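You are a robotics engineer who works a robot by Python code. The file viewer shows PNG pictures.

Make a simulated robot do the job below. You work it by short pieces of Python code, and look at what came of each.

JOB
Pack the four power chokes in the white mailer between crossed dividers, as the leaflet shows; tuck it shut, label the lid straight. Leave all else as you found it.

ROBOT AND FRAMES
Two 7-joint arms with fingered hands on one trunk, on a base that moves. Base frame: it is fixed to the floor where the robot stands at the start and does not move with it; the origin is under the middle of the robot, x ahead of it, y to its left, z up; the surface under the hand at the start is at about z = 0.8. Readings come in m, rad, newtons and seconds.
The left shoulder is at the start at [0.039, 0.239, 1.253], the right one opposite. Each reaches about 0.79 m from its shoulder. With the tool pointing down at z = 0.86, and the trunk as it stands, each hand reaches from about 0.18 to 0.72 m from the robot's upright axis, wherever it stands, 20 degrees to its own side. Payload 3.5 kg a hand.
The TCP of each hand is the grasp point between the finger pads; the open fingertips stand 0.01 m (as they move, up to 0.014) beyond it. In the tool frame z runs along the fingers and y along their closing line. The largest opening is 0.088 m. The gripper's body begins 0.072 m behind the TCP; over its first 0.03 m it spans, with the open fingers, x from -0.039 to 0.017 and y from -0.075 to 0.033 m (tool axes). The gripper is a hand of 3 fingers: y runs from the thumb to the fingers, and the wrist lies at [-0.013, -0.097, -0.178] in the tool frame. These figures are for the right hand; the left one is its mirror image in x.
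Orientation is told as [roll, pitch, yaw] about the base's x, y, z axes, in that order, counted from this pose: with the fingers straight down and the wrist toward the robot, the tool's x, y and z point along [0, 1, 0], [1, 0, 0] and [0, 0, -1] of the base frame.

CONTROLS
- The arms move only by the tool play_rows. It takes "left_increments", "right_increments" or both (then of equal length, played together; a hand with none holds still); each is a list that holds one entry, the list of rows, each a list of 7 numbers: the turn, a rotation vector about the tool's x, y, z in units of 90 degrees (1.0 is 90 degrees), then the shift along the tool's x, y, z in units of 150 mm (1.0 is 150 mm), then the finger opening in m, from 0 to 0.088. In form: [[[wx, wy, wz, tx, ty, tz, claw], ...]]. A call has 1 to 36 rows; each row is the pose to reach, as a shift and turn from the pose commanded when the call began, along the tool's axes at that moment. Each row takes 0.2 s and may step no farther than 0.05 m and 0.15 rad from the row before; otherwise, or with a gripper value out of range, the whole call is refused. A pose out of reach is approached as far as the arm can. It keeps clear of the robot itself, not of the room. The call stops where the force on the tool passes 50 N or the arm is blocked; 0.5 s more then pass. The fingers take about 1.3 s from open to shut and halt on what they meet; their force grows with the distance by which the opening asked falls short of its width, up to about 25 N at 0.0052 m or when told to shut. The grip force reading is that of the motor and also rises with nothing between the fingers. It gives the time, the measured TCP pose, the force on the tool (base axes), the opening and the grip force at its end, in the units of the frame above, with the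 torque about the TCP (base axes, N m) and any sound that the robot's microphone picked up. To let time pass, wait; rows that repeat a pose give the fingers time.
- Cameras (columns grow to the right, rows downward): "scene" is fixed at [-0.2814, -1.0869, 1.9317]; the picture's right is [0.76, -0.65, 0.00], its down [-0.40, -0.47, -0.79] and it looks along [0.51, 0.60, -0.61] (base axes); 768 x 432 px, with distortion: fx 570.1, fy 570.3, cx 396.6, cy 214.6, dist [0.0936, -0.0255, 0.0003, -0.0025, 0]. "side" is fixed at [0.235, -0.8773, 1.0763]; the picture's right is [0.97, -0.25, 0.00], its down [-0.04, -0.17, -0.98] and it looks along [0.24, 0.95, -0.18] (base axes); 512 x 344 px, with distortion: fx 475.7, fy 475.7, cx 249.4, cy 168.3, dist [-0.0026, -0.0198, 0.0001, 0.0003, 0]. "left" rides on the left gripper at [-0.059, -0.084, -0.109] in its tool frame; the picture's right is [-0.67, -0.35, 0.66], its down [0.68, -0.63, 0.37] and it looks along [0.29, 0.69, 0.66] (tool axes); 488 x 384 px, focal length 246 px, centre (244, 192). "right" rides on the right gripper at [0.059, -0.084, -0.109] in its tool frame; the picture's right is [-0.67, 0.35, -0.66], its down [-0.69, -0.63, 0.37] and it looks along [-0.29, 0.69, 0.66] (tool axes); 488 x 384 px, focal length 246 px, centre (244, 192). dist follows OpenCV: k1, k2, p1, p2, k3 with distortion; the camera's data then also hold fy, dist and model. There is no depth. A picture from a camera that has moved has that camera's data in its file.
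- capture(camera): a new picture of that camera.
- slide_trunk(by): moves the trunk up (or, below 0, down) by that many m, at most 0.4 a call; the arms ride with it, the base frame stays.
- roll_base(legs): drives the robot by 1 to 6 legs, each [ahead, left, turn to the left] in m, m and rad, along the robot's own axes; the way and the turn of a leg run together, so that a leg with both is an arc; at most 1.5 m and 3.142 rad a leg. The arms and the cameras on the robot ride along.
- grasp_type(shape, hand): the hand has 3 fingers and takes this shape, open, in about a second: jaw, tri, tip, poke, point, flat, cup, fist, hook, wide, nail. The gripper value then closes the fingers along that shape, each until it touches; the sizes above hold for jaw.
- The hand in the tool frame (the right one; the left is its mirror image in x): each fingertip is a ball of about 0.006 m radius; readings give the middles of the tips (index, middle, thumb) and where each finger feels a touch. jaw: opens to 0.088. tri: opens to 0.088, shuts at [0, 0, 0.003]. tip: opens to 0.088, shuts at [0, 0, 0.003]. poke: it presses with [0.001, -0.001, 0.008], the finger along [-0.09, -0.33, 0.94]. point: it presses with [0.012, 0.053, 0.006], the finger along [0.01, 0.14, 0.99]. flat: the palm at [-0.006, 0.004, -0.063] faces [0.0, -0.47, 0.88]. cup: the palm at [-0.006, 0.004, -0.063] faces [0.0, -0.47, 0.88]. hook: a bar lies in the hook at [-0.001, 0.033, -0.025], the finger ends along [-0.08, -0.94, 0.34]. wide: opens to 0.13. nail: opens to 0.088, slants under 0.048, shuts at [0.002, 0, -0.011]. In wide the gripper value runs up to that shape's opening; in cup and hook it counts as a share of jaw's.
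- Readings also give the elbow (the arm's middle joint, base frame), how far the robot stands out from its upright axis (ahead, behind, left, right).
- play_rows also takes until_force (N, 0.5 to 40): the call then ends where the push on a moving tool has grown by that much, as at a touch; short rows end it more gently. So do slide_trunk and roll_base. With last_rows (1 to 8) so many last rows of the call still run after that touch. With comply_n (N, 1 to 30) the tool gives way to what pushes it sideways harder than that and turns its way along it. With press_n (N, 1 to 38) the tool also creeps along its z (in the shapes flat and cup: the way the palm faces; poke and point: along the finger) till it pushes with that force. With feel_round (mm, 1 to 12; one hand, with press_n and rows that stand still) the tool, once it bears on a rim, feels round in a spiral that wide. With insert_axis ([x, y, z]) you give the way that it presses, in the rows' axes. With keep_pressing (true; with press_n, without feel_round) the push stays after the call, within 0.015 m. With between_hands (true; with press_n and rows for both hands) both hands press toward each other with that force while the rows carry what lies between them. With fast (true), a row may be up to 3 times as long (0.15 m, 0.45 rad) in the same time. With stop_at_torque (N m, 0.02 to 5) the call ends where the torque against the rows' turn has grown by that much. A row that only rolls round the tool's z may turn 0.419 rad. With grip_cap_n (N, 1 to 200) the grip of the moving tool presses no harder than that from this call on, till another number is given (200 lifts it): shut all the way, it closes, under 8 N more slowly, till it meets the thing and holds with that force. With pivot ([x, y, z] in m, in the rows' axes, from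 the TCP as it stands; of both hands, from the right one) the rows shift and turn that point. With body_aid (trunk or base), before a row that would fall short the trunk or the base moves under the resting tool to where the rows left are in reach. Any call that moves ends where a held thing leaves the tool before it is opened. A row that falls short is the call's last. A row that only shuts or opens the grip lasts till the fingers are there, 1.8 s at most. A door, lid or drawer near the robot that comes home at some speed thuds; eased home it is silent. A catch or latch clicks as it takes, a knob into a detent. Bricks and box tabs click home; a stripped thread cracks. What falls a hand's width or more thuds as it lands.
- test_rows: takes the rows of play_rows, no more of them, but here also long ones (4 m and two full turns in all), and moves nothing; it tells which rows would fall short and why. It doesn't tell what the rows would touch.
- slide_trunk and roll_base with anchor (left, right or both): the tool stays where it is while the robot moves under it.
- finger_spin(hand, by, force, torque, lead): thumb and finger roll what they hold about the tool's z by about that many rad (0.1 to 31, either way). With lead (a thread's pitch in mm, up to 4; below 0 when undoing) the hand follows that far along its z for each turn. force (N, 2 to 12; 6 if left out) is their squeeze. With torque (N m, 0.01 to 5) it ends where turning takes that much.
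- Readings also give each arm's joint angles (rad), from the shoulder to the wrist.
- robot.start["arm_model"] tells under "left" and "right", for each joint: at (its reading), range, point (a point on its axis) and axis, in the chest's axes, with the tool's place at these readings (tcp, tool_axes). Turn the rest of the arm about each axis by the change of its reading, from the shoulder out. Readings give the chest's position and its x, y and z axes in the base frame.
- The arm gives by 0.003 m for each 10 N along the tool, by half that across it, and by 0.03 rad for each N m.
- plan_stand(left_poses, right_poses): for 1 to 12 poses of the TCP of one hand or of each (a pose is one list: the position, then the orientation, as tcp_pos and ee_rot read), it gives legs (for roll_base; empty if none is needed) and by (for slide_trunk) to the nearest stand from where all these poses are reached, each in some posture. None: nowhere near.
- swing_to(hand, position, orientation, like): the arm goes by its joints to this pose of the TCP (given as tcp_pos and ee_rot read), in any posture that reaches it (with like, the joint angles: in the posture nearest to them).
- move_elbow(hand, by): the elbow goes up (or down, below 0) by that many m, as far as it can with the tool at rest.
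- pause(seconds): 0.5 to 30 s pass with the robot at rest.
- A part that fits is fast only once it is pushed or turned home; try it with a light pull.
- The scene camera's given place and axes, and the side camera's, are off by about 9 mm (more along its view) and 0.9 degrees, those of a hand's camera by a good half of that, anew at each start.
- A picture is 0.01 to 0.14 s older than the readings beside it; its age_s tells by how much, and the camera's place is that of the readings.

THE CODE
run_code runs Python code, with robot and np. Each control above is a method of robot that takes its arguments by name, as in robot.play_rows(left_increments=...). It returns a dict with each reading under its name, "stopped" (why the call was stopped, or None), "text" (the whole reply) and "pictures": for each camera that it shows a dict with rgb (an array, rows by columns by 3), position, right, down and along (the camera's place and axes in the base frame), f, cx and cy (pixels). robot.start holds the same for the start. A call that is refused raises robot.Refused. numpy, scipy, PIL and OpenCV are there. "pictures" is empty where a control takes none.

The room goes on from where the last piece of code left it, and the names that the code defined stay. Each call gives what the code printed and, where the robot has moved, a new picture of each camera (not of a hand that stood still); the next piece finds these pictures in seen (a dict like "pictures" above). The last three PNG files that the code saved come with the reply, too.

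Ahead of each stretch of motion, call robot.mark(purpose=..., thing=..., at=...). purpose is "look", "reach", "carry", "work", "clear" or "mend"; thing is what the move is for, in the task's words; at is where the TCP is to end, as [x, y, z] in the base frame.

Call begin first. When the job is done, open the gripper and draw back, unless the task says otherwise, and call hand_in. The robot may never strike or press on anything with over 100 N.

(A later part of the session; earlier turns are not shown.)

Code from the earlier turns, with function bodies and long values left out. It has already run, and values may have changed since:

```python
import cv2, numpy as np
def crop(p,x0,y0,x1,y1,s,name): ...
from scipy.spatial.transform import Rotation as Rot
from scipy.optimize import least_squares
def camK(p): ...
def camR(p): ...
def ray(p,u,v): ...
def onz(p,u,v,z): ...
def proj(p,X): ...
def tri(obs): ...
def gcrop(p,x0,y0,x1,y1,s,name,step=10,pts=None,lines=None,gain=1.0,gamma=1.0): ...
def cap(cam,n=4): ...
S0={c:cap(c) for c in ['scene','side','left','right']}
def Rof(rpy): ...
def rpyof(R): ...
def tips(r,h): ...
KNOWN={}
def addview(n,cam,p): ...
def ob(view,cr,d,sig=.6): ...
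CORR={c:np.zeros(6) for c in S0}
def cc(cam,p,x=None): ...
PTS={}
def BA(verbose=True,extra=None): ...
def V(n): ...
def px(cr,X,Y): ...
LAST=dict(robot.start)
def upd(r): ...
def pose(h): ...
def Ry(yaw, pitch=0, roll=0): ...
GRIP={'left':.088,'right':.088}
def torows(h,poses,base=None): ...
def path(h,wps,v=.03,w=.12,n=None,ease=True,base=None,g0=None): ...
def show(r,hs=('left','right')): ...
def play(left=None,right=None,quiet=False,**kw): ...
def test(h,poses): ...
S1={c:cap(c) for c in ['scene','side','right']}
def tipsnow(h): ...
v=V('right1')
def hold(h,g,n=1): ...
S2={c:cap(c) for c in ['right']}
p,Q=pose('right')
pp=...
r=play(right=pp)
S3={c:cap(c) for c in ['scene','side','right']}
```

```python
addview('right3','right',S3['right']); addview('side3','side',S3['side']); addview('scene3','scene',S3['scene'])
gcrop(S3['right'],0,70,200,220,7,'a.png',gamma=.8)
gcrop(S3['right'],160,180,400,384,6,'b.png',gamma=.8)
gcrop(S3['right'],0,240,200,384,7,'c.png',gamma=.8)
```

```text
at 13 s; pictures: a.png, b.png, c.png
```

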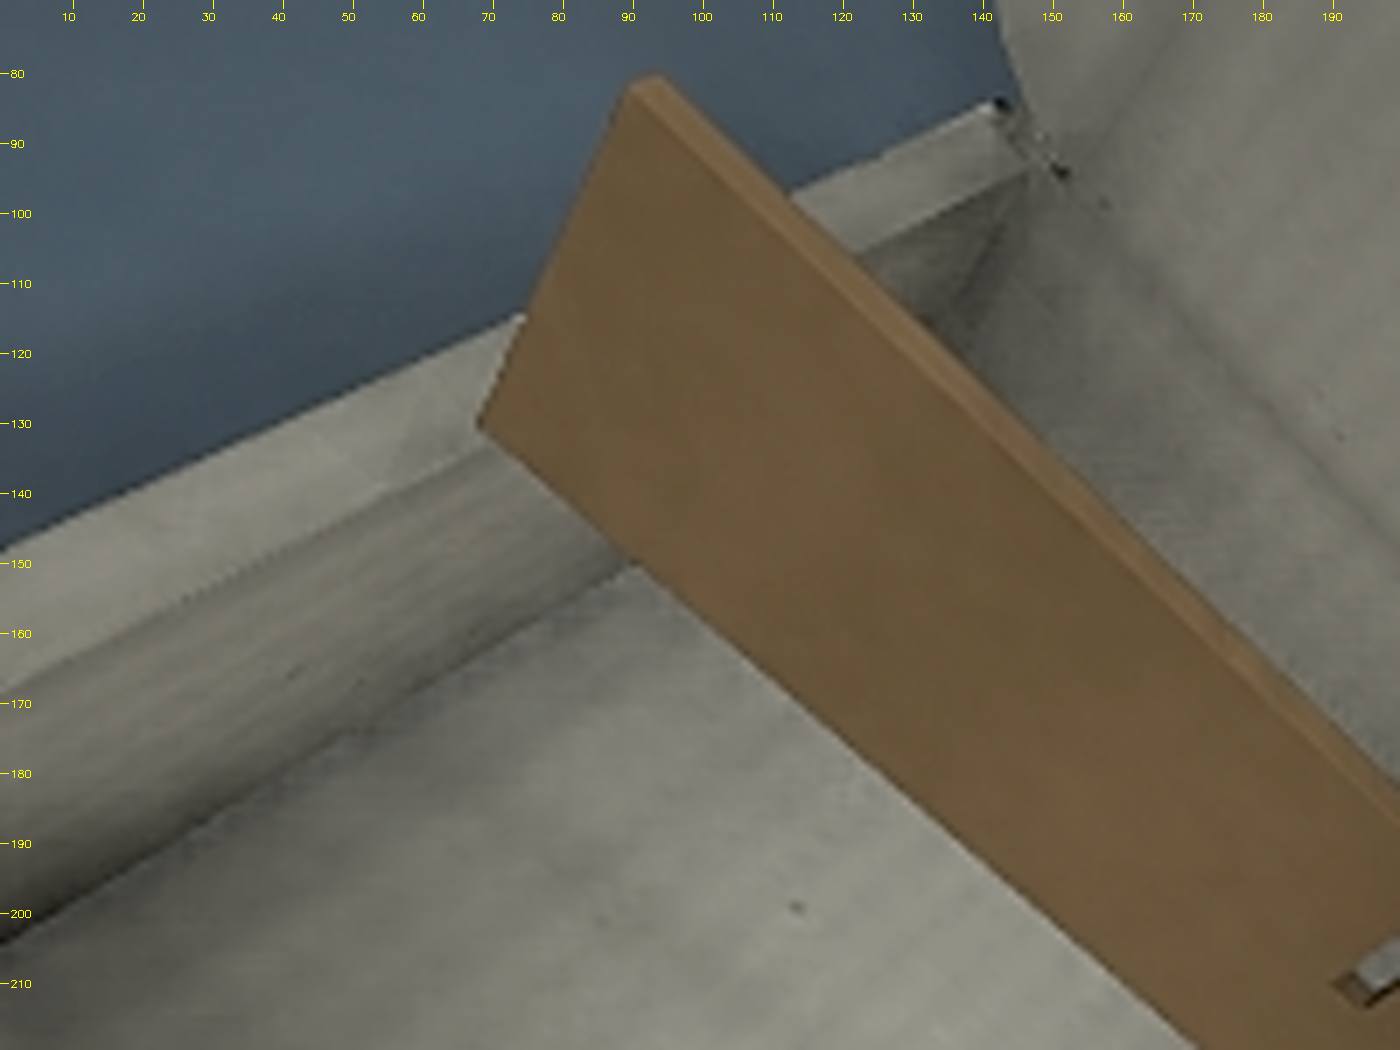

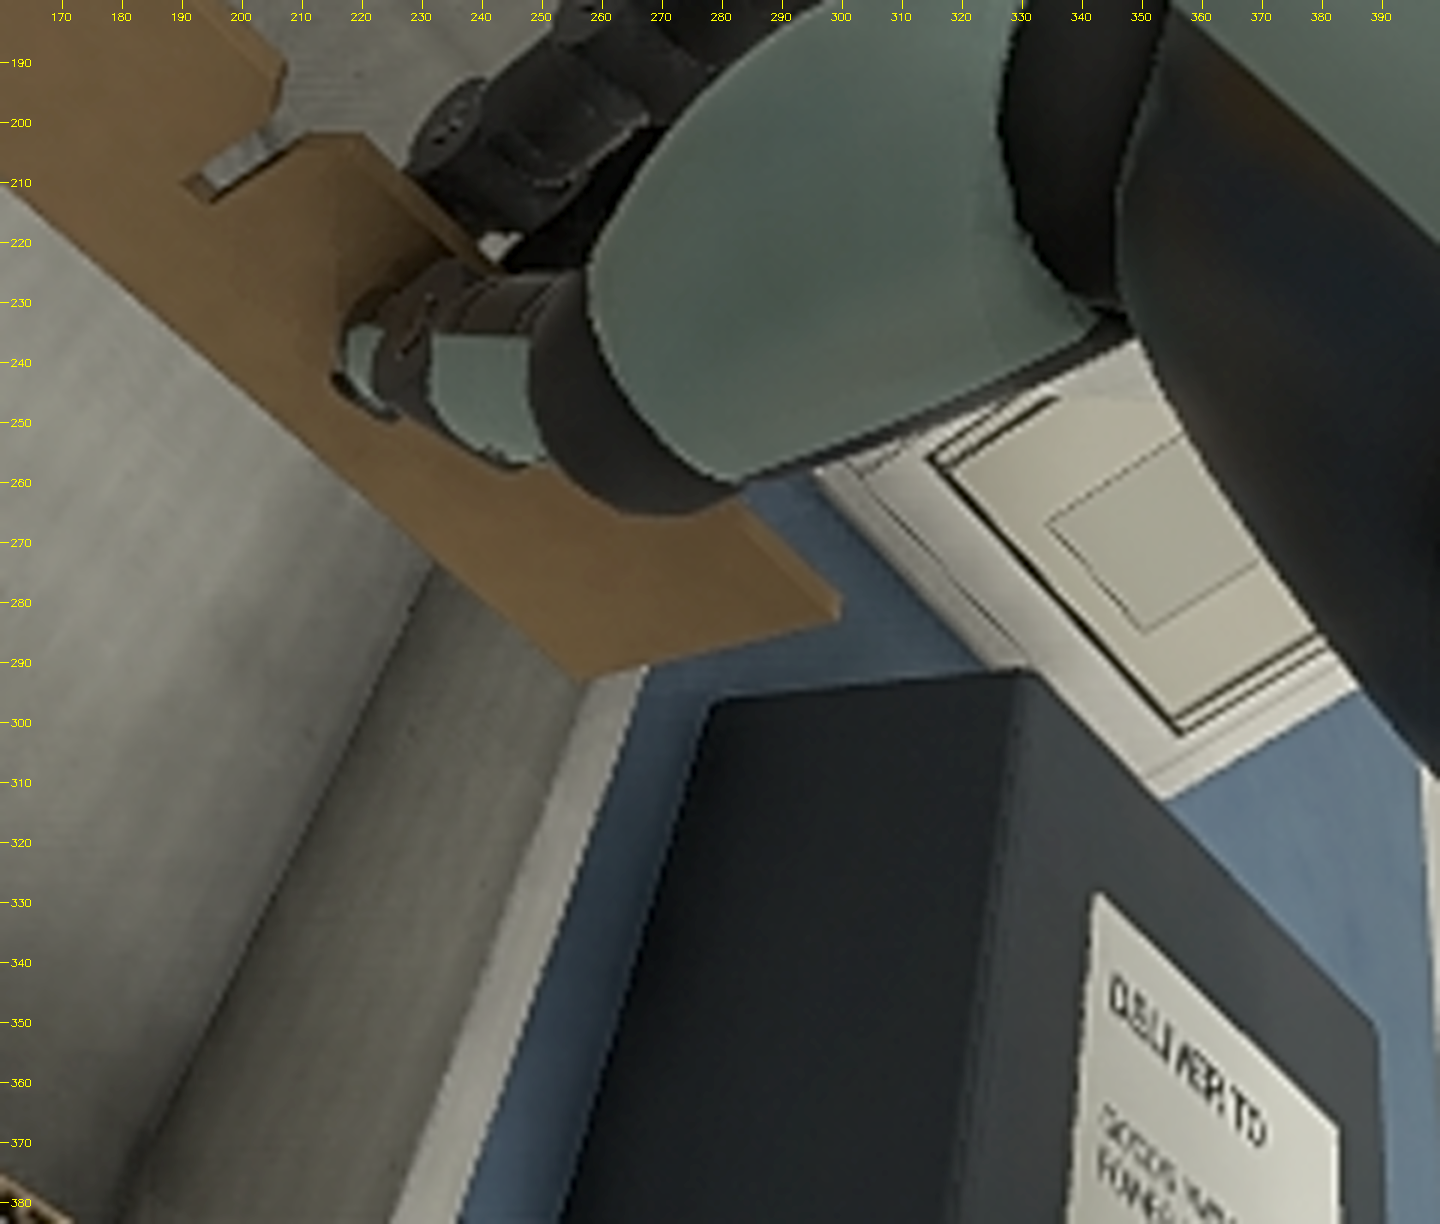

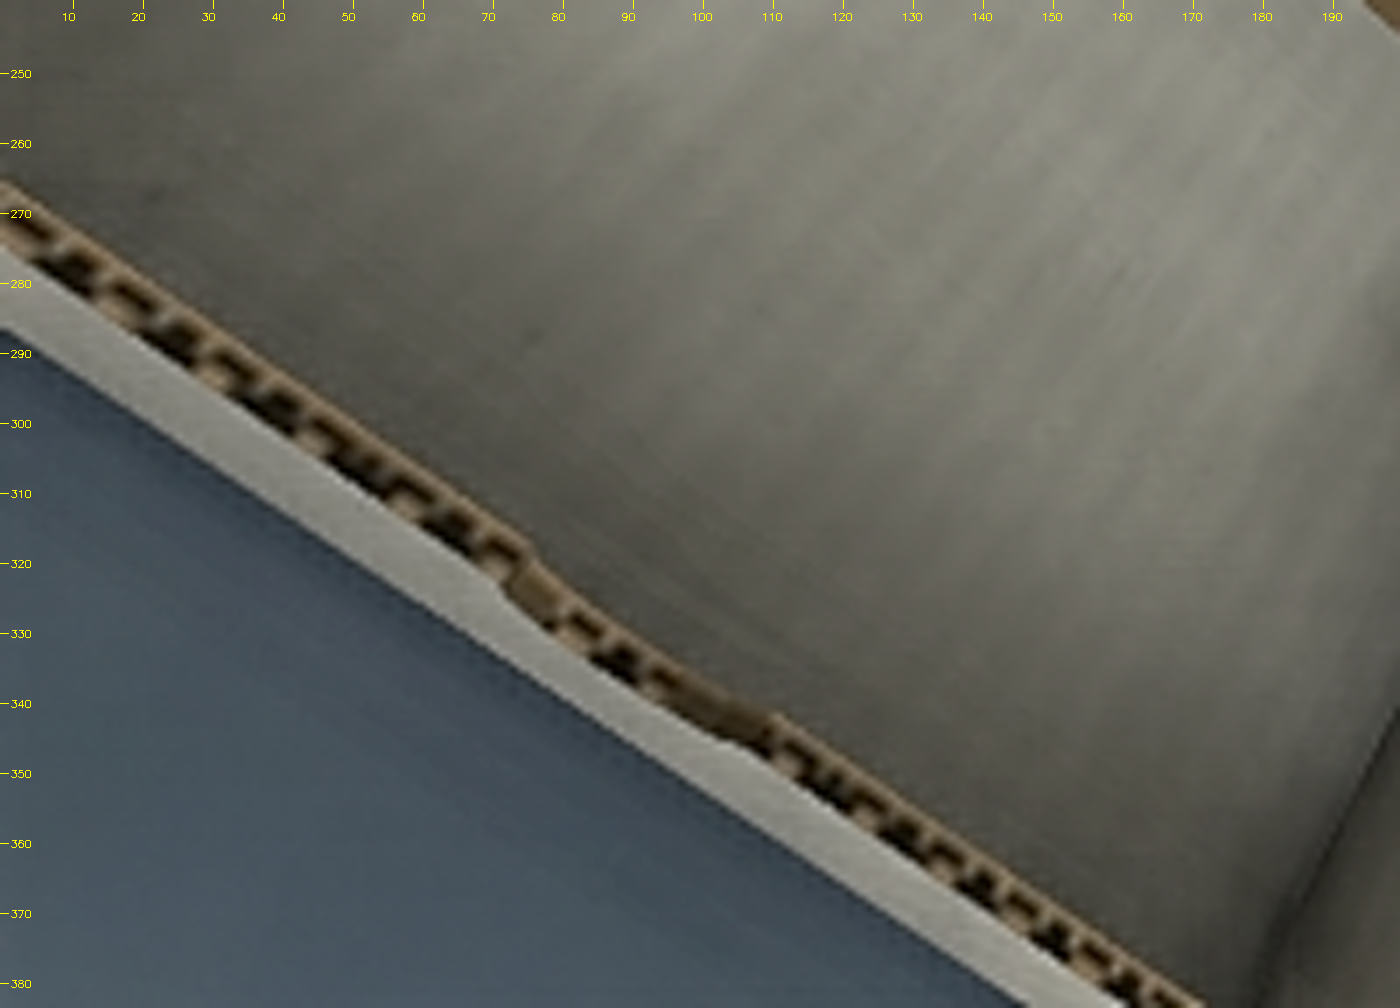

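```python
ob('right3',(160,180,6),dict(fa_BL=(928,458),fa_BR=(1181,736),fal_BL=(1047,524),lfBR=(1163,803),labTL=(1096,892),labTR=(1338,1128)))
ob('right3',(0,70,7),dict(inBLt=(1040,168),boxBLt=(1003,97)),1.)
ob('left0',(210,20,4),dict(boxBLt=(880,795)),1.)
ob('right3',(0,0,3),dict(flapR=(1360,500)),1.)
def extra(X): return [(X[n][2]-.80)/.0015 for n in('lfBR','dispFRb','rackNR','rackFR')]
BA(False,extra); print(CORR)
for n in PTS:
    if n.startswith(('box','in','d1','d2','lab','ear','flap','rack')): print(n,PTS[n])
v=V('right3')
A=(0,70,7);B=(160,180,6);C=(0,240,7)
for nm,cr,pts,z in [('L outer top',A,[(0,550),(520,314),(990,102)],.854),('L inner top',A,[(0,692),(480,445),(1030,172)],.854),('L floor',A,[(0,945),(635,565)],.803),('R floor',B,[(435,570),(150,1130)],.803),('R inner top',B,[(585,685),(388,1222)],.854),('R outer top',B,[(648,668),(457,1222)],.854),('F inner top',C,[(0,178),(530,541),(780,712),(1205,1005)],.854),('F outer top',C,[(0,243),(490,580),(1130,1005)],.854),('F outer bot',C,[(0,326),(1035,1005)],.80)]:
    print(nm,[onz(v,*px(cr,*q),z) for q in pts])
print('hinge',[onz(v,*px((0,0,3),*q),.855) for q in[(480,305),(700,545)]])
def fitdiv(L,obs,c0,yaw0,H=.04,t=.003,prior=None):
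    # local: a along length, b thickness, c up ; obs: (view, (sa,sb,sc), u, v, sig)
    def T(x): return Rot.from_euler('z',x[5]).as_matrix()@Rot.from_euler('y',x[4]).as_matrix()@Rot.from_euler('x',x[3]).as_matrix()
    def f(x):
        r=[]
        for vw,(a,b,c),u,vv,sg in obs:
            r+=list((proj(vw,x[:3]+T(x)@np.array([a*L/2,b*t/2,c*H/2]))[0]-[u,vv])/sg)
        if prior: r+=list(prior(x,T(x)))
        return r
    s=least_squares(f,[*c0,0,0,np.radians(yaw0)],x_scale=.01); print('centre',s.x[:3],'lean(x),pitch,yaw',np.degrees(s.x[3:]),'res',np.round(s.fun,1)); return s.x[:3],T(s.x)
vs=V('side3')
o=[(v,(1,1,1),*px(A,626,88),.5),(v,(1,-1,1),*px(A,660,71),.5),(v,(1,1,-1),*px(A,476,426),.5),(v,(-1,1,-1),*px(B,576,682),.5),(v,(-1,1,1),*px(B,837,620),.5),(v,(-1,-1,1),*px(B,843,597),.7),
   (vs,(-1,0,-1),*px((170,100,6),555,689),.7),(vs,(1,1,-1),*px((170,100,6),405,553),.7),(vs,(-1,-1,1),*px((170,100,6),572,540),1.5)]
c1,T1=fitdiv(.1633,o,[.437,-.127,.892],90)
p,Q=pose('right'); print(p, 'in tool',Q.T@(c1-p))
```

```text
{'scene': array([-0.0065,  0.0036,  0.0105, -0.0013,  0.0011, -0.0039]), 'side': array([ 0.0017, -0.005 ,  0.0077,  0.0059,  0.0051, -0.0139]), 'left': array([-0.0016, -0.0019,  0.0028, -0.0025, -0.0012,  0.0007]), 'right': array([ 0.0005,  0.0018,  0.005 ,  0.0029,  0.0053, -0.005 ])}
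labTL [ 0.4674 -0.3152  0.8747]
labTR [ 0.4667 -0.3912  0.8745]
labBL [ 0.3528 -0.3147  0.8742]
labBR [ 0.3525 -0.3912  0.8736]
boxFLt [ 0.3663 -0.0294  0.8538]
earRtip [ 0.5164 -0.2623  0.982 ]
earLtip [ 0.5185 -0.0036  0.9823]
d2far [ 0.4735 -0.4886  0.8459]
d2near [ 0.3384 -0.4685  0.8464]
d1far [ 0.4787 -0.5411  0.8462]
d1near [ 0.3172 -0.5166  0.847 ]
boxFRt [ 0.3615 -0.2307  0.8556]
boxBRt [ 0.5182 -0.2325  0.8531]
d1nb [ 0.3171 -0.5179  0.8074]
d2nb [ 0.338  -0.4689  0.8052]
rackNR [ 0.3299 -0.5436  0.7998]
rackFR [ 0.4603 -0.5627  0.8   ]
inBLb [ 0.5136 -0.0509  0.808 ]
inBLt [ 0.5173 -0.0418  0.855 ]
earRroot [ 0.5174 -0.2202  0.8549]
flapR [ 0.5163 -0.2159  1.0054]
boxBRb [ 0.5158 -0.2336  0.8065]
boxBLt [ 0.5176 -0.0342  0.8583]
L outer top [array([ 0.4082, -0.0308,  0.854 ]), array([ 0.4541, -0.0318,  0.854 ]), array([ 0.5203, -0.0333,  0.854 ])]
L inner top [array([ 0.4003, -0.0396,  0.854 ]), array([ 0.4411, -0.0402,  0.854 ]), array([ 0.5168, -0.0424,  0.854 ])]
L floor [array([ 0.3987, -0.0411,  0.803 ]), array([ 0.4713, -0.043 ,  0.803 ])]
R floor [array([ 0.4722, -0.2221,  0.803 ]), array([ 0.3818, -0.2183,  0.803 ])]
R inner top [array([ 0.4452, -0.2224,  0.854 ]), array([ 0.3794, -0.2216,  0.854 ])]
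R outer top [array([ 0.4543, -0.2322,  0.854 ]), array([ 0.3832, -0.2308,  0.854 ])]
F inner top [array([ 0.3673, -0.0765,  0.854 ]), array([ 0.3663, -0.1186,  0.854 ]), array([ 0.3659, -0.1415,  0.854 ]), array([ 0.3648, -0.1859,  0.854 ])]
F outer top [array([ 0.3644, -0.0796,  0.854 ]), array([ 0.3633, -0.1183,  0.854 ]), array([ 0.3622, -0.1796,  0.854 ])]
F outer bot [array([ 0.3644, -0.0793,  0.8   ]), array([ 0.3622, -0.1972,  0.8   ])]
hinge [array([ 0.5212, -0.0528,  0.855 ]), array([ 0.5182, -0.1489,  0.855 ])]
centre [ 0.4371 -0.126   0.891 ] lean(x),pitch,yaw [ 5.3767  0.2788 90.5708] res [-0.  -0.8 -0.2  0.8  0.  -0.6  0.9  0.4  0.2  0.1 -0.5 -0.1  0.2  1.5 -0.6  1.3  0.6  0.5]
[ 0.4388 -0.1492  0.9048] in tool [ 0.0232 -0.0014  0.0138]
at 13 s; pictures: none, as the robot has not moved
```

```python
BYAW=-1.3
def place_pose(h,c,T,ct,Tt):
    p,Q=pose(h); D=Tt@T.T; return np.array(ct)+D@(p-c),D@Q
Tt=Rot.from_euler('z',90+BYAW,degrees=True).as_matrix()
p,Q=pose('right'); d1_in=(Q.T@(c1-p),Q.T@T1)
pt,Qt=place_pose('right',c1,T1,[.4435,-.1315,.829],Tt); print(pt,np.degrees(rpyof(Qt)))
r=play(right=path('right',[(pt+[0,0,.05],Qt,0),(pt,Qt,0)],v=.012,w=.05))
S4={c:cap(c) for c in ['scene','side','right']}
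def held(h,inn):
    p,Q=pose(h); return p+Q@inn[0],Q@inn[1]
def divlines(vw,c,T,L,H=.04,t=.003):
    Ls=[]
    for b in(1,-1): Ls.append(proj(vw,[c+T@np.array([a*L/2,b*t/2,cc_*H/2]) for a,cc_ in[(1,1),(1,-1),(-1,-1),(-1,1),(1,1)]]))
    return Ls
c,T=held('right',d1_in); print(c,Rot.from_matrix(T).as_euler('xyz',degrees=True))
gcrop(S4['right'],0,30,360,384,4,'a.png',step=20,gamma=.8,pts=divlines(cc('right',S4['right']),c,T,.1633)[0])
gcrop(S4['side'],170,130,350,290,6,'c.png',gamma=.9)
```

```text
[ 0.4431 -0.1548  0.8428] [ 0.3466 -5.147  -1.4118]
t 15.9 stopped: None
right [ 0.4421 -0.1552  0.8441] [ 0.5 -5.3 -1.4] F [-0.2, 0.3, 0.4] T [0.0, -0.02, 0.0] w 0.0003 gf 10.4 q [0.51, 0.724, -0.974, 1.922, 0.51, -1.468, 1.67]
right_touch: [[0.0059, -0.0009, 0.0032], [-0.0107, -0.0015, 0.0027], [0.0008, -0.0034, 0.0019]] | right joints allow a turn about the tool's z of: [1.396, -1.222]
[ 0.4425 -0.1319  0.8304] [-0.1246 -0.1681 88.7522]
at 16 s; pictures: scene, right, side, a.png, c.png
```

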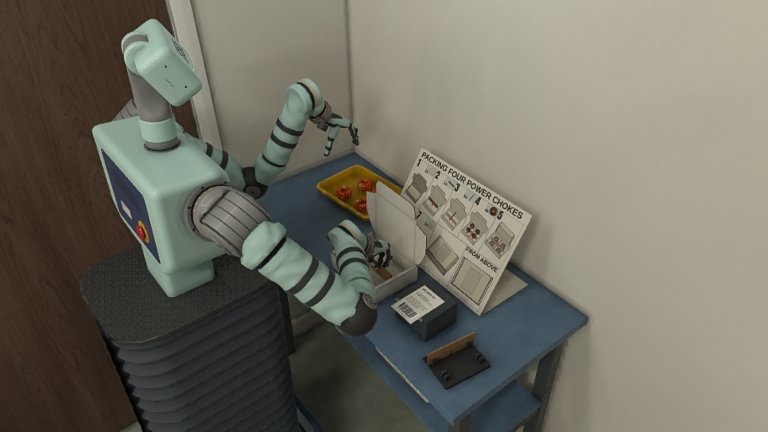

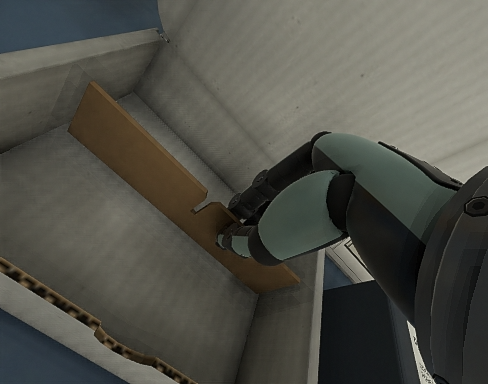

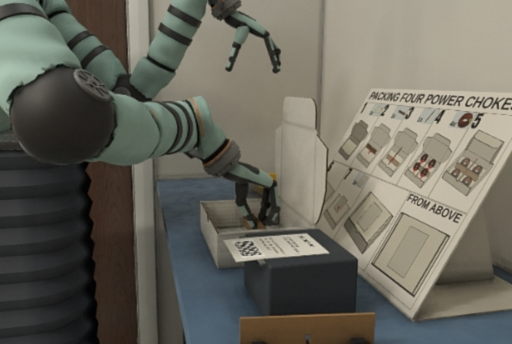

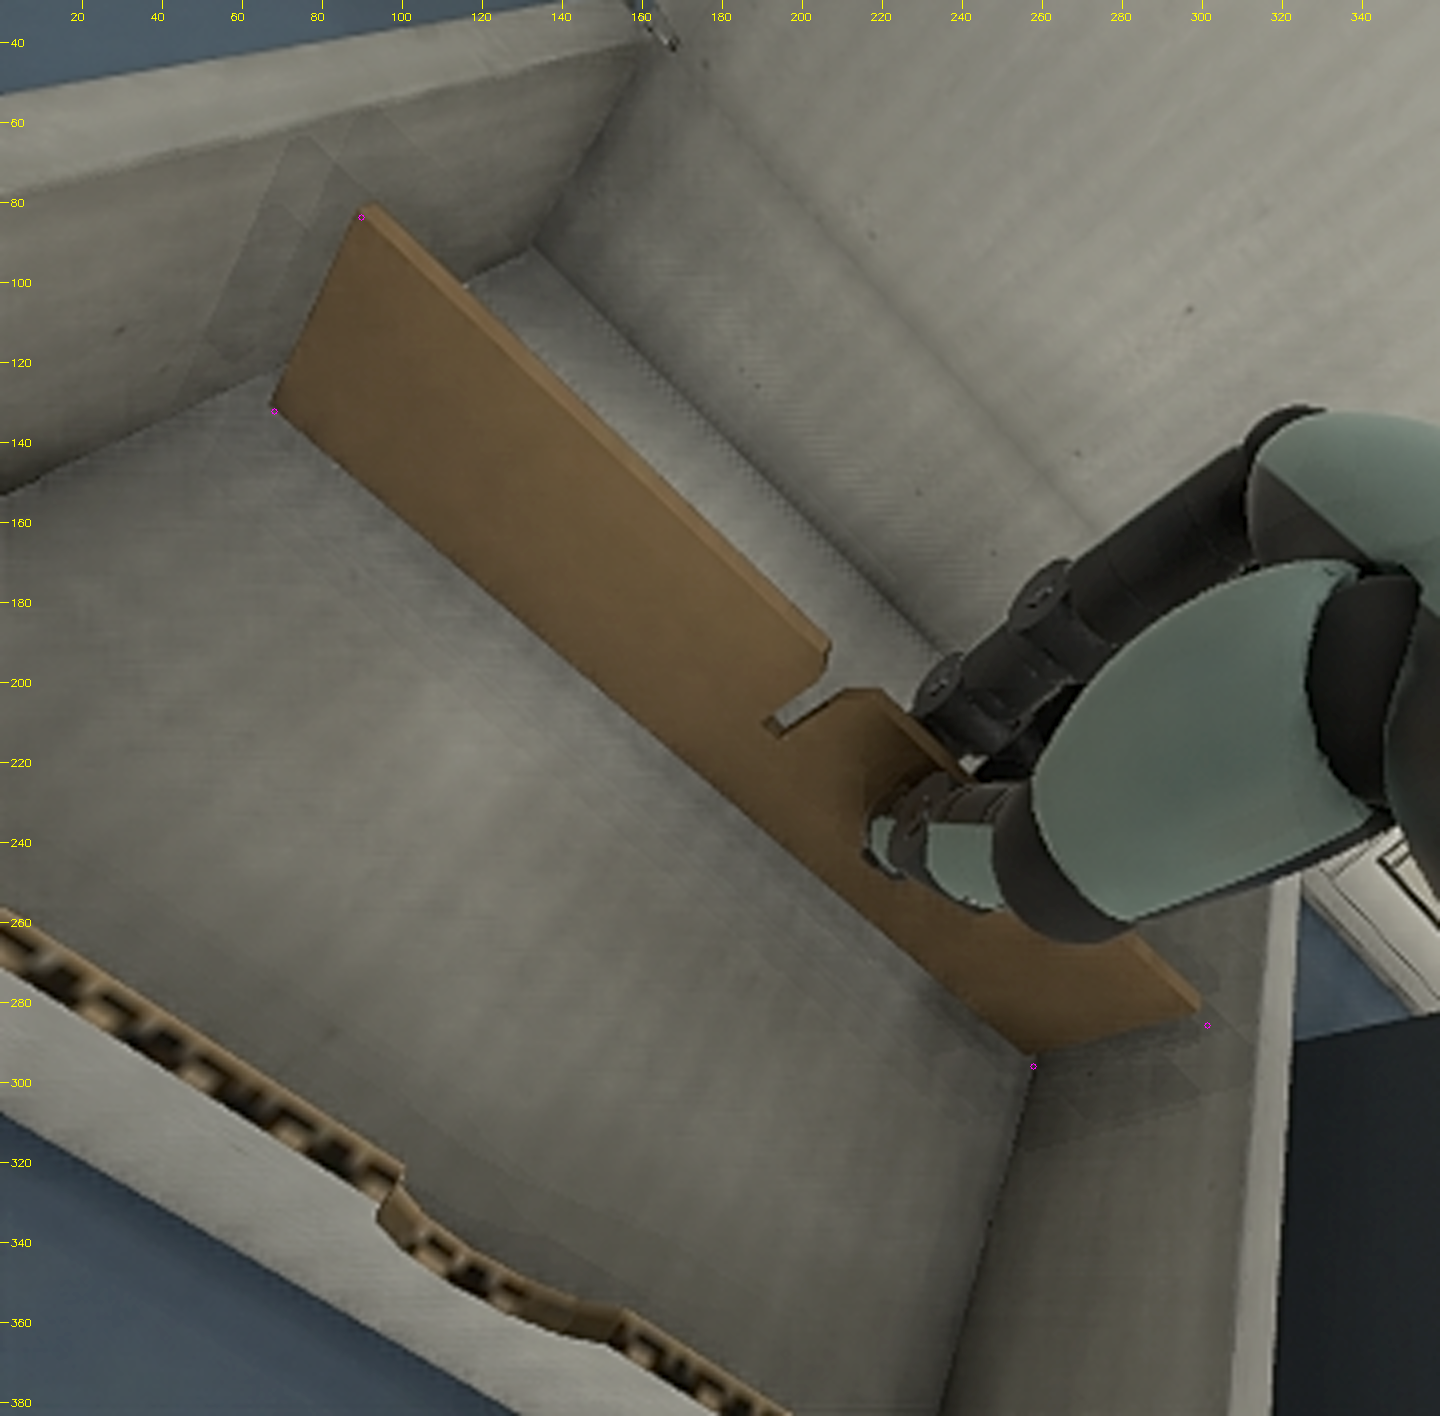

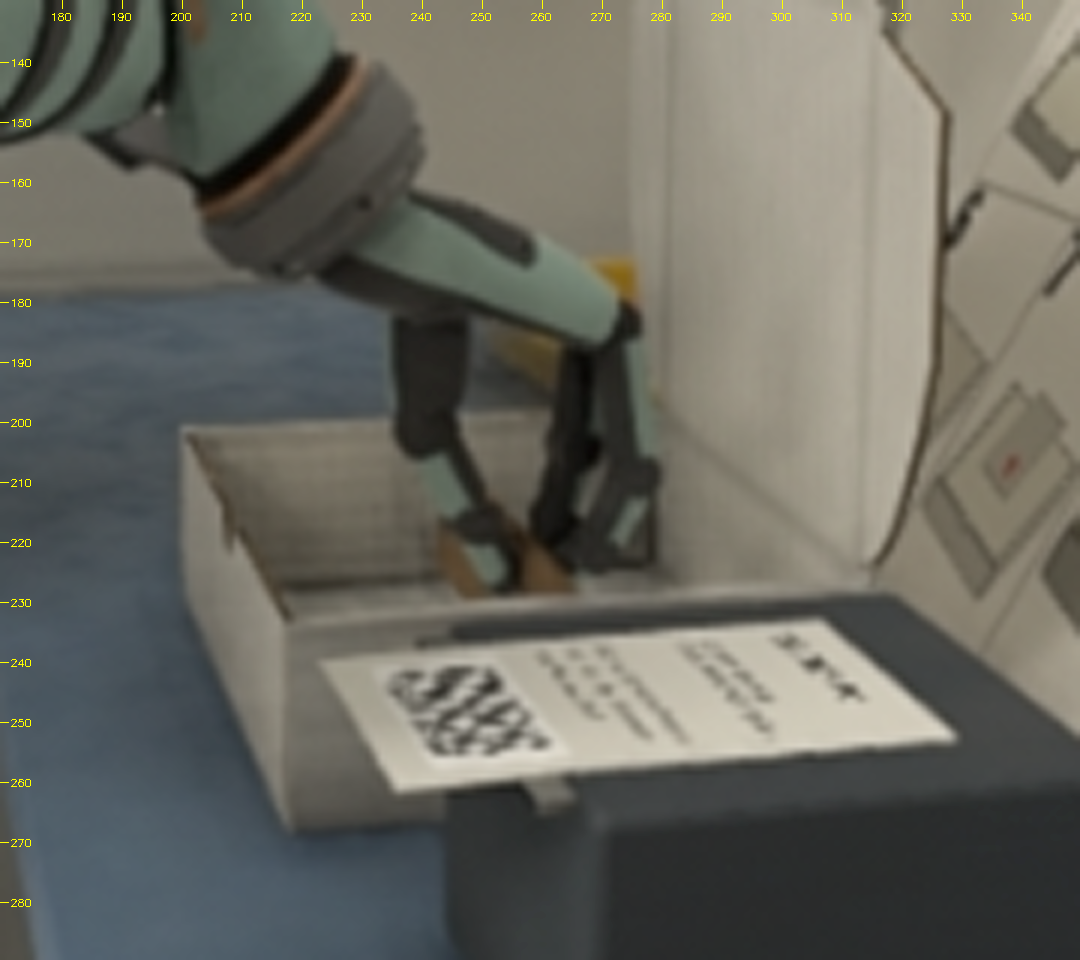

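```python
MOUNT={}
for h in('left','right'):
    p=np.array(robot.start[h+'_tcp_pos']);Q=Rof(robot.start[h+'_ee_rot']);c=robot.start['pictures'][h]
    MOUNT[h]=(Q.T@(c['position']-p),Q.T@camR(c).T); print(h,MOUNT[h])
def pose_cam(h,c):
    Q=camR(c).T@MOUNT[h][1].T; return c['position']-Q@MOUNT[h][0],Q
def sync(h):
    c=robot.capture(camera=h)['pictures'][h]; p,Q=pose_cam(h,c); LAST[h+'_tcp_pos']=p; LAST[h+'_ee_rot']=rpyof(Q); return p,Q
for S in(S1,S2,S3,S4):
    p,Q=pose_cam('right',S['right']); print(p,np.degrees(rpyof(Q)))
p,Q=pose_cam('right',S3['right']); d1_in=(Q.T@(c1-p),Q.T@T1); print(d1_in[0])
sync('right'); c,T=held('right',d1_in); print(c,Rot.from_matrix(T).as_euler('xyz',degrees=True))
addview('right4','right',S4['right']); v=V('right4'); A=(0,30,4)
for nm,pts,z in [('L outer top',[(0,95),(560,0)],.854),('L inner top',[(0,195),(640,48)],.854),('L floor',[(0,495),(270,372),(533,245)],.803),('B floor',[(533,245),(950,660)],.803),('R floor',[(1033,1065),(941,1410)],.803),('R inner top',[(1271,885),(1231,1410)],.854),('F inner top',[(0,903),(403,1163),(627,1310),(790,1410)],.854)]:
    print(nm,[onz(v,*px(A,*q),z) for q in pts])
```

```text
left (array([-0.0603, -0.0831, -0.11  ]), array([[-0.6705,  0.685 ,  0.285 ],
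       [-0.3486, -0.63  ,  0.694 ],
       [ 0.655 ,  0.3659,  0.6611]]))
right (array([ 0.0582, -0.0814, -0.1086]), array([[-0.6678, -0.6873, -0.2857],
       [ 0.3487, -0.6281,  0.6957],
       [-0.6576,  0.365 ,  0.6591]]))
[ 0.4186 -0.5336  0.883 ] [ 0.1729  0.1507 81.2354]
[ 0.4213 -0.5347  0.8396] [ 0.2554  0.1161 81.2791]
[ 0.437  -0.1497  0.9046] [0.1188 0.3219 0.3764]
[ 0.4418 -0.1542  0.8428] [ 0.6012 -5.161  -1.4721]
[0.0237 0.0003 0.0136]
[ 0.444  -0.1304  0.8295] [-0.1078 -0.1844 88.7381]
L outer top [array([ 0.4194, -0.031 ,  0.854 ]), array([ 0.5038, -0.0325,  0.854 ])]
L inner top [array([ 0.4111, -0.0396,  0.854 ]), array([ 0.5121, -0.0427,  0.854 ])]
L floor [array([ 0.4138, -0.0413,  0.803 ]), array([ 0.4531, -0.0423,  0.803 ]), array([ 0.5175, -0.0427,  0.803 ])]
B floor [array([ 0.5175, -0.0427,  0.803 ]), array([ 0.5154, -0.1649,  0.803 ])]
R floor [array([ 0.4444, -0.2194,  0.803 ]), array([ 0.3863, -0.2185,  0.803 ])]
R inner top [array([ 0.4738, -0.2224,  0.854 ]), array([ 0.3891, -0.2216,  0.854 ])]
F inner top [array([ 0.3674, -0.0851,  0.854 ]), array([ 0.3667, -0.118 ,  0.854 ]), array([ 0.366 , -0.1406,  0.854 ]), array([ 0.3659, -0.1593,  0.854 ])]
at 16 s; pictures: none, as the robot has not moved
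```

```python
M=np.diag([-1,1,1.]); Mc=np.diag([-1,1,1.])
Rr=(MOUNT['right'][1]+M@MOUNT['left'][1]@Mc)/2; U,_,Vt=np.linalg.svd(Rr); Rr=U@Vt; print(Rr)
MOUNT={'right':(np.array([.059,-.084,-.109]),Rr),'left':(np.array([-.059,-.084,-.109]),M@Rr@Mc)}
for h in['left','right']:
    p,Q=pose_cam(h,S0[h]); print(h,p,np.degrees(rpyof(Q)))
    tt=np.array([[.005,.049,.0025],[-.009,.0503,.003],[0,-.0503,.0013]])*([1,1,1] if h=='right' else [-1,1,1])
    for n,t in zip(['idx','mid','thb'],tt): KNOWN[h+n+'0']=(p+Q@t,.0008)
ob('right4',A,dict(inBLb=(533,245),fa_BL=(1378,858)),1.)
p,Q=pose_cam('right',S1['right']); KNOWN['rmid1']=(p+Q@np.array([-.009,.020,.003]),.0008); ob('right1',(50,100,6),dict(rmid1=(1205,697)),1.)
BA(False,extra); print(CORR)
for n in PTS:
    if n.startswith(('box','in','d1','d2','lab','ear','flap','rack')): print(n,PTS[n])
v=V('right4')
for nm,pts,z in [('L outer top',[(0,95),(560,0)],.854),('L inner top',[(0,195),(640,48)],.854),('L floor',[(0,495),(270,372),(533,245)],.803),('B floor',[(533,245),(950,660)],.803),('R floor',[(1033,1065),(941,1410)],.803),('R inner top',[(1271,885),(1231,1410)],.854),('F inner top',[(0,903),(403,1163),(627,1310),(790,1410)],.854)]:
    print(nm,[onz(v,*px(A,*q),z) for q in pts])
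o=[((V('right3') if k<6 else V('side3')),*x[1:]) for k,x in enumerate(o)]
c1,T1=fitdiv(.1633,o,[.437,-.127,.892],90)
p,Q=pose_cam('right',S3['right']); d1_in=(Q.T@(c1-p),Q.T@T1); print(d1_in[0])
print(sync('right')[0]); c,T=held('right',d1_in); print(c,Rot.from_matrix(T).as_euler('xyz',degrees=True))
```

```text
[[-0.6692 -0.6861 -0.2854]
 [ 0.3486 -0.629   0.6948]
 [-0.6563  0.3655  0.6601]]
left [0.4898 0.0695 1.105 ] [0.0288 0.1062 0.0533]
right [ 0.402  -0.3471  0.9282] [-0.0285  0.0084  0.1106]
{'scene': array([-0.0074,  0.0041,  0.0098,  0.0002,  0.0017, -0.0025]), 'side': array([ 0.0019, -0.0049,  0.0071,  0.0069,  0.0045, -0.0131]), 'left': array([-0.0021,  0.0019,  0.0005, -0.0023, -0.002 ,  0.0021]), 'right': array([ 0.0004,  0.0021,  0.0047,  0.004 ,  0.0052, -0.0045])}
labTL [ 0.4682 -0.3154  0.8753]
labTR [ 0.4674 -0.3912  0.875 ]
labBL [ 0.3537 -0.315   0.8749]
labBR [ 0.3534 -0.3913  0.8743]
boxFLt [ 0.3674 -0.0292  0.8543]
earRtip [ 0.5173 -0.2623  0.9823]
earLtip [ 0.52   -0.003   0.9825]
d2far [ 0.4742 -0.4885  0.8465]
d2near [ 0.3393 -0.4682  0.847 ]
d1far [ 0.4794 -0.5408  0.8467]
d1near [ 0.3181 -0.5161  0.8475]
boxFRt [ 0.3625 -0.2305  0.8561]
boxBRt [ 0.5186 -0.2328  0.854 ]
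d1nb [ 0.318  -0.5174  0.8079]
d2nb [ 0.3389 -0.4686  0.8058]
rackNR [ 0.3308 -0.543   0.7999]
rackFR [ 0.4613 -0.5622  0.8   ]
inBLb [ 0.5149 -0.0461  0.8069]
inBLt [ 0.5188 -0.0414  0.855 ]
earRroot [ 0.5181 -0.2205  0.8555]
flapR [ 0.517  -0.2163  1.0057]
boxBRb [ 0.5162 -0.2339  0.8076]
boxBLt [ 0.5205 -0.0336  0.8565]
L outer top [array([ 0.4204, -0.0315,  0.854 ]), array([ 0.5053, -0.0329,  0.854 ])]
L inner top [array([ 0.4122, -0.0401,  0.854 ]), array([ 0.5137, -0.0432,  0.854 ])]
L floor [array([ 0.4148, -0.0419,  0.803 ]), array([ 0.4541, -0.0429,  0.803 ]), array([ 0.5188, -0.0433,  0.803 ])]
B floor [array([ 0.5188, -0.0433,  0.803 ]), array([ 0.5166, -0.1659,  0.803 ])]
R floor [array([ 0.4453, -0.2205,  0.803 ]), array([ 0.3871, -0.2197,  0.803 ])]
R inner top [array([ 0.475 , -0.2237,  0.854 ]), array([ 0.39  , -0.2229,  0.854 ])]
F inner top [array([ 0.3683, -0.0858,  0.854 ]), array([ 0.3675, -0.1189,  0.854 ]), array([ 0.3668, -0.1416,  0.854 ]), array([ 0.3667, -0.1604,  0.854 ])]
centre [ 0.4379 -0.1267  0.8914] lean(x),pitch,yaw [ 5.3986  0.2768 90.5548] res [-0.  -0.9 -0.2  0.7  0.  -0.6  1.   0.5  0.3  0.1 -0.4 -0.1  0.2  1.8 -0.6  1.4  0.6  0.6]
[ 0.0239 -0.0017  0.0129]
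[ 0.4446 -0.1551  0.8428]
[ 0.4447 -0.1311  0.83  ] [-0.0858 -0.1879 88.7223]
at 16 s; pictures: none, as the robot has not moved
```

```python
p,Q=sync('right')
rows=[(p+np.array([-.0003,-.001,0])*min(1,(i+1)/3)+[0,0,-z],Q,0) for i,z in enumerate([.002,.0035,.0045,.0055,.0065,.0075,.0085,.0095,.0105,.0115])]
r=play(right=rows,until_force=1.5)
print(sync('right')[0]); c,T=held('right',d1_in); print(c)
S5={c:cap(c) for c in ['right']}
gcrop(S5['right'],0,30,360,384,4,'a.png',step=20,gamma=.8,pts=divlines(cc('right',S5['right']),c,T,.1633)[0])
```

```text
t 18.3 stopped: stopped in row 10 (right hand): the force on the tool changed by as much as was asked; the commanded pose now lies on the row's line, as far along as the tool got
right [ 0.4429 -0.1556  0.834 ] [ 0.5 -5.3 -1.4] F [0.2, -0.1, 1.5] T [0.0, 0.0, 0.01] w 0.0002 gf 10.2 q [0.501, 0.719, -0.981, 1.897, 0.483, -1.438, 1.667]
right_touch: [[0.0042, -0.0004, 0.0027], [-0.0107, -0.0013, 0.003], [-0.0003, -0.0045, 0.0024]] | right joints allow a turn about the tool's z of: [1.396, -1.222] | stopped in row 10 (right hand): the force on the tool changed by as much as was asked; the commanded pose now lies on the row's line, as far along as the tool got
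[ 0.4432 -0.1576  0.8332]
[ 0.4433 -0.1335  0.8205]
at 18 s; pictures: scene, right, side, a.png
```

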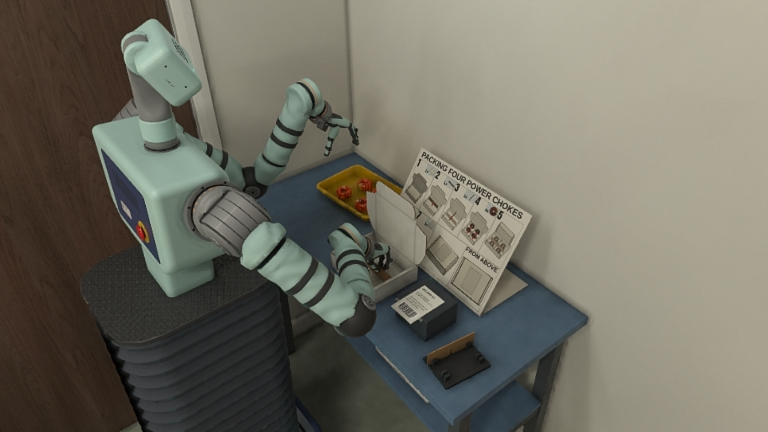

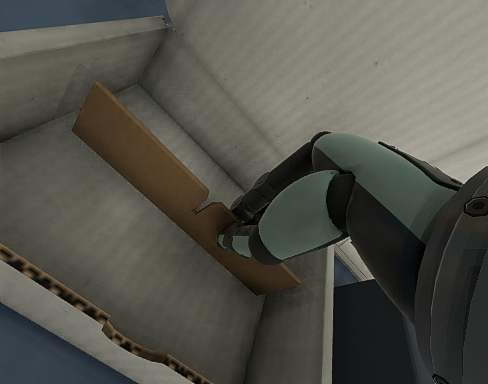

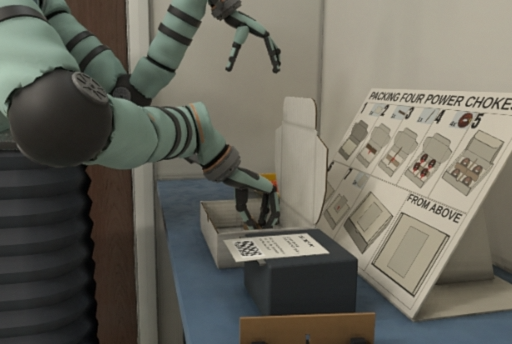

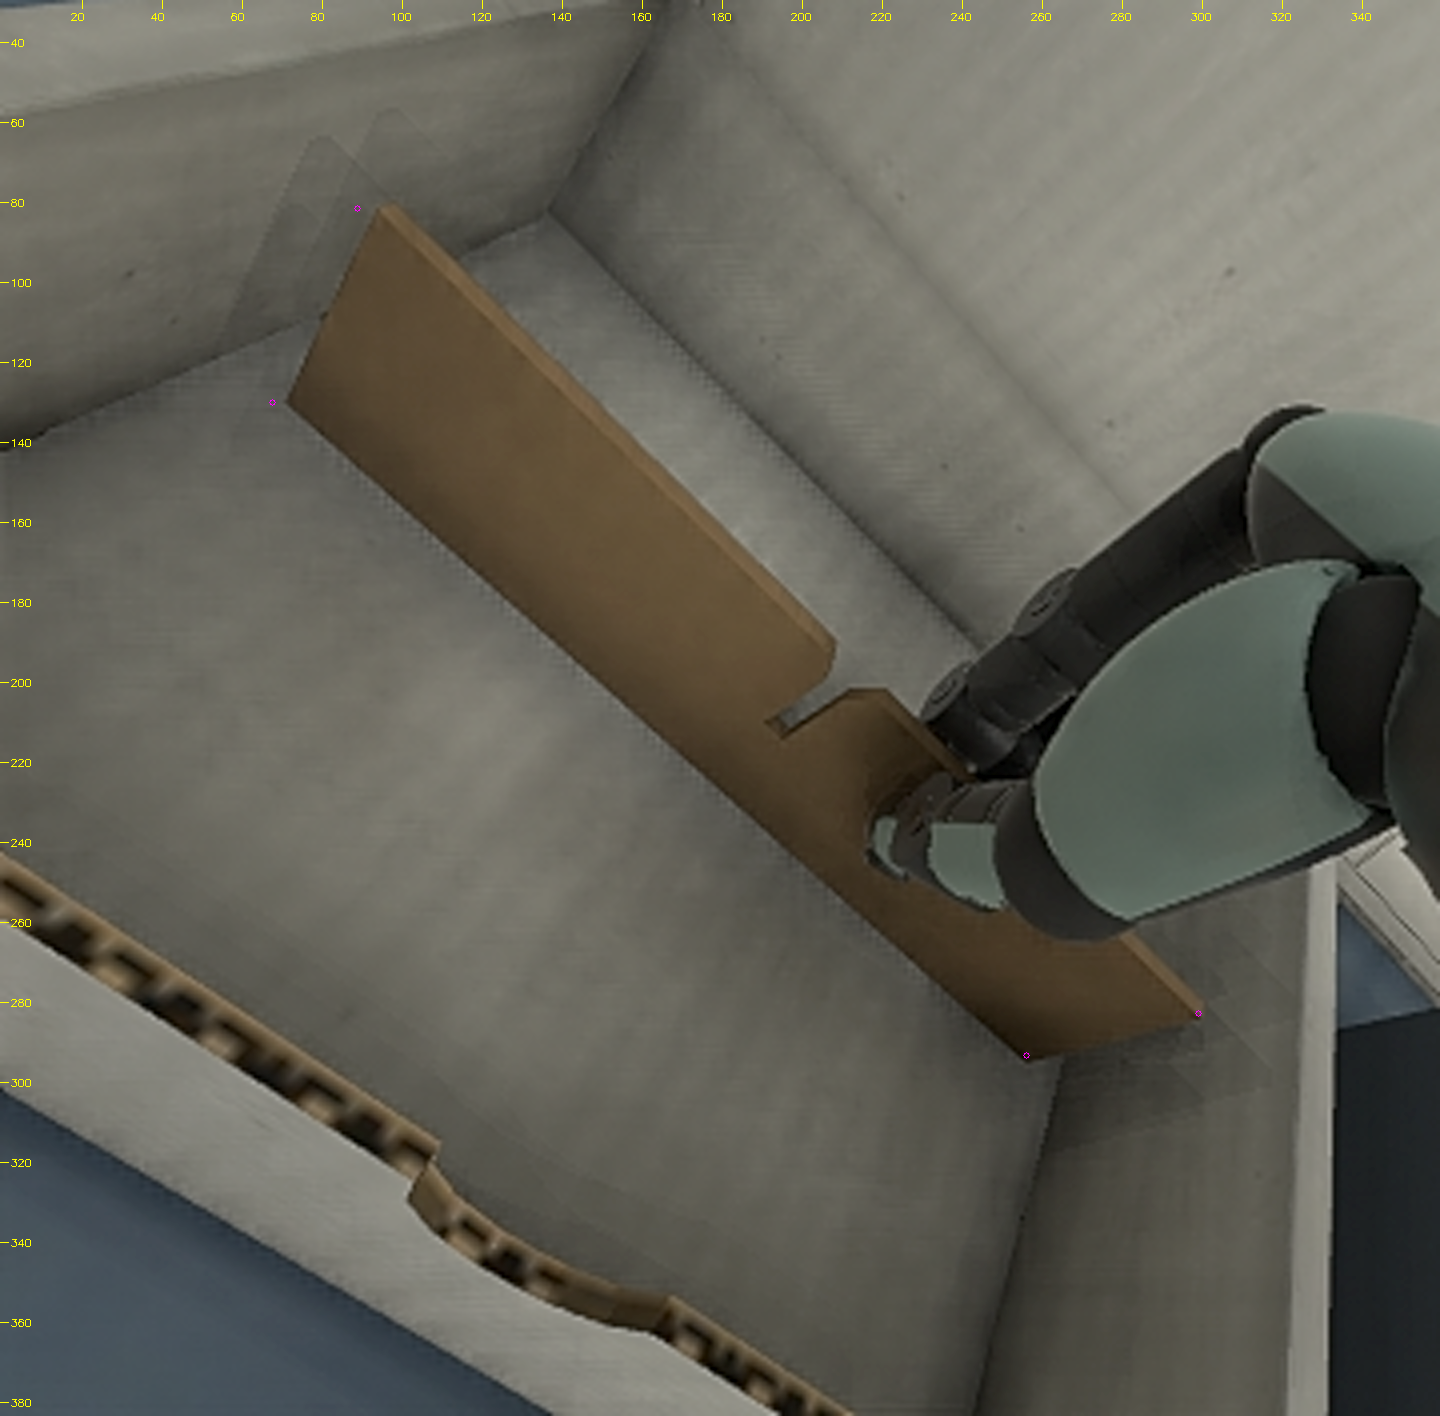

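```python
addview('right5','right',S5['right']); v=V('right5')
o5=[(v,(1,1,1),*px(A,379,209),.5),(v,(1,-1,1),*px(A,397,202),.5),(v,(1,1,-1),*px(A,286,403),.5),(v,(-1,1,-1),*px(A,1029,1063),.5),(v,(-1,1,1),*px(A,1202,1017),.5)]
c,T=fitdiv(.1633,o5,[.443,-.132,.822],90)
for nm,pts,z in [('L floor',[(0,450),(300,322),(548,210)],.803),('B floor',[(548,210),(985,648)],.803),('R floor',[(1059,1070),(975,1410)],.803)]:
    print(nm,[onz(v,*px(A,*q),z) for q in pts])
print('div bottom',onz(v,*px(A,286,403),.803),onz(v,*px(A,1029,1063),.803))
```

```text
centre [ 0.4439 -0.1344  0.8206] lean(x),pitch,yaw [ 1.1318 -0.1551 87.7282] res [-0.1 -0.2  0.1  0.5 -0.  -0.4 -0.3  0.1  0.3 -0.1]
L floor [array([ 0.4132, -0.0436,  0.803 ]), array([ 0.4562, -0.0446,  0.803 ]), array([ 0.5172, -0.0448,  0.803 ])]
B floor [array([ 0.5172, -0.0448,  0.803 ]), array([ 0.5158, -0.1707,  0.803 ])]
R floor [array([ 0.4401, -0.2213,  0.803 ]), array([ 0.3853, -0.2202,  0.803 ])]
div bottom [ 0.4436 -0.0536  0.803 ] [ 0.4371 -0.2138  0.803 ]
at 18 s; pictures: none, as the robot has not moved
```

```python
robot.mark(purpose="clear",thing="divider with the slot up",at=[.443,-.157,.89])
p,Q=pose('right')
r=play(right=[(p,Q,g) for g in(.003,.005,.007,.009,.012,.014)])
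print(LAST['right_fingertips'])
S6={c:cap(c) for c in ['right']}
gcrop(S6['right'],0,30,360,384,4,'a.png',step=20,gamma=.8,pts=divlines(cc('right',S5['right']),c,T,.1633)[0])
```

```text
t 20.3 stopped: None
right [ 0.4431 -0.1558  0.834 ] [ 0.5 -5.3 -1.4] F [-0.2, 0.1, -0.5] T [-0.02, 0.02, 0.02] w 0.0125 gf 0.1 q [0.501, 0.719, -0.981, 1.897, 0.483, -1.438, 1.665]
left_mean force: [-0.15, 0.05, -0.03] | right_mean force: [-0.08, 0.05, 0.65] | right joints allow a turn about the tool's z of: [1.396, -1.222]
[[0.0052, 0.0117, 0.0037], [-0.0086, 0.0127, 0.0027], [-0.0009, -0.0126, 0.002]]
at 20 s; pictures: scene, right, side, a.png
```

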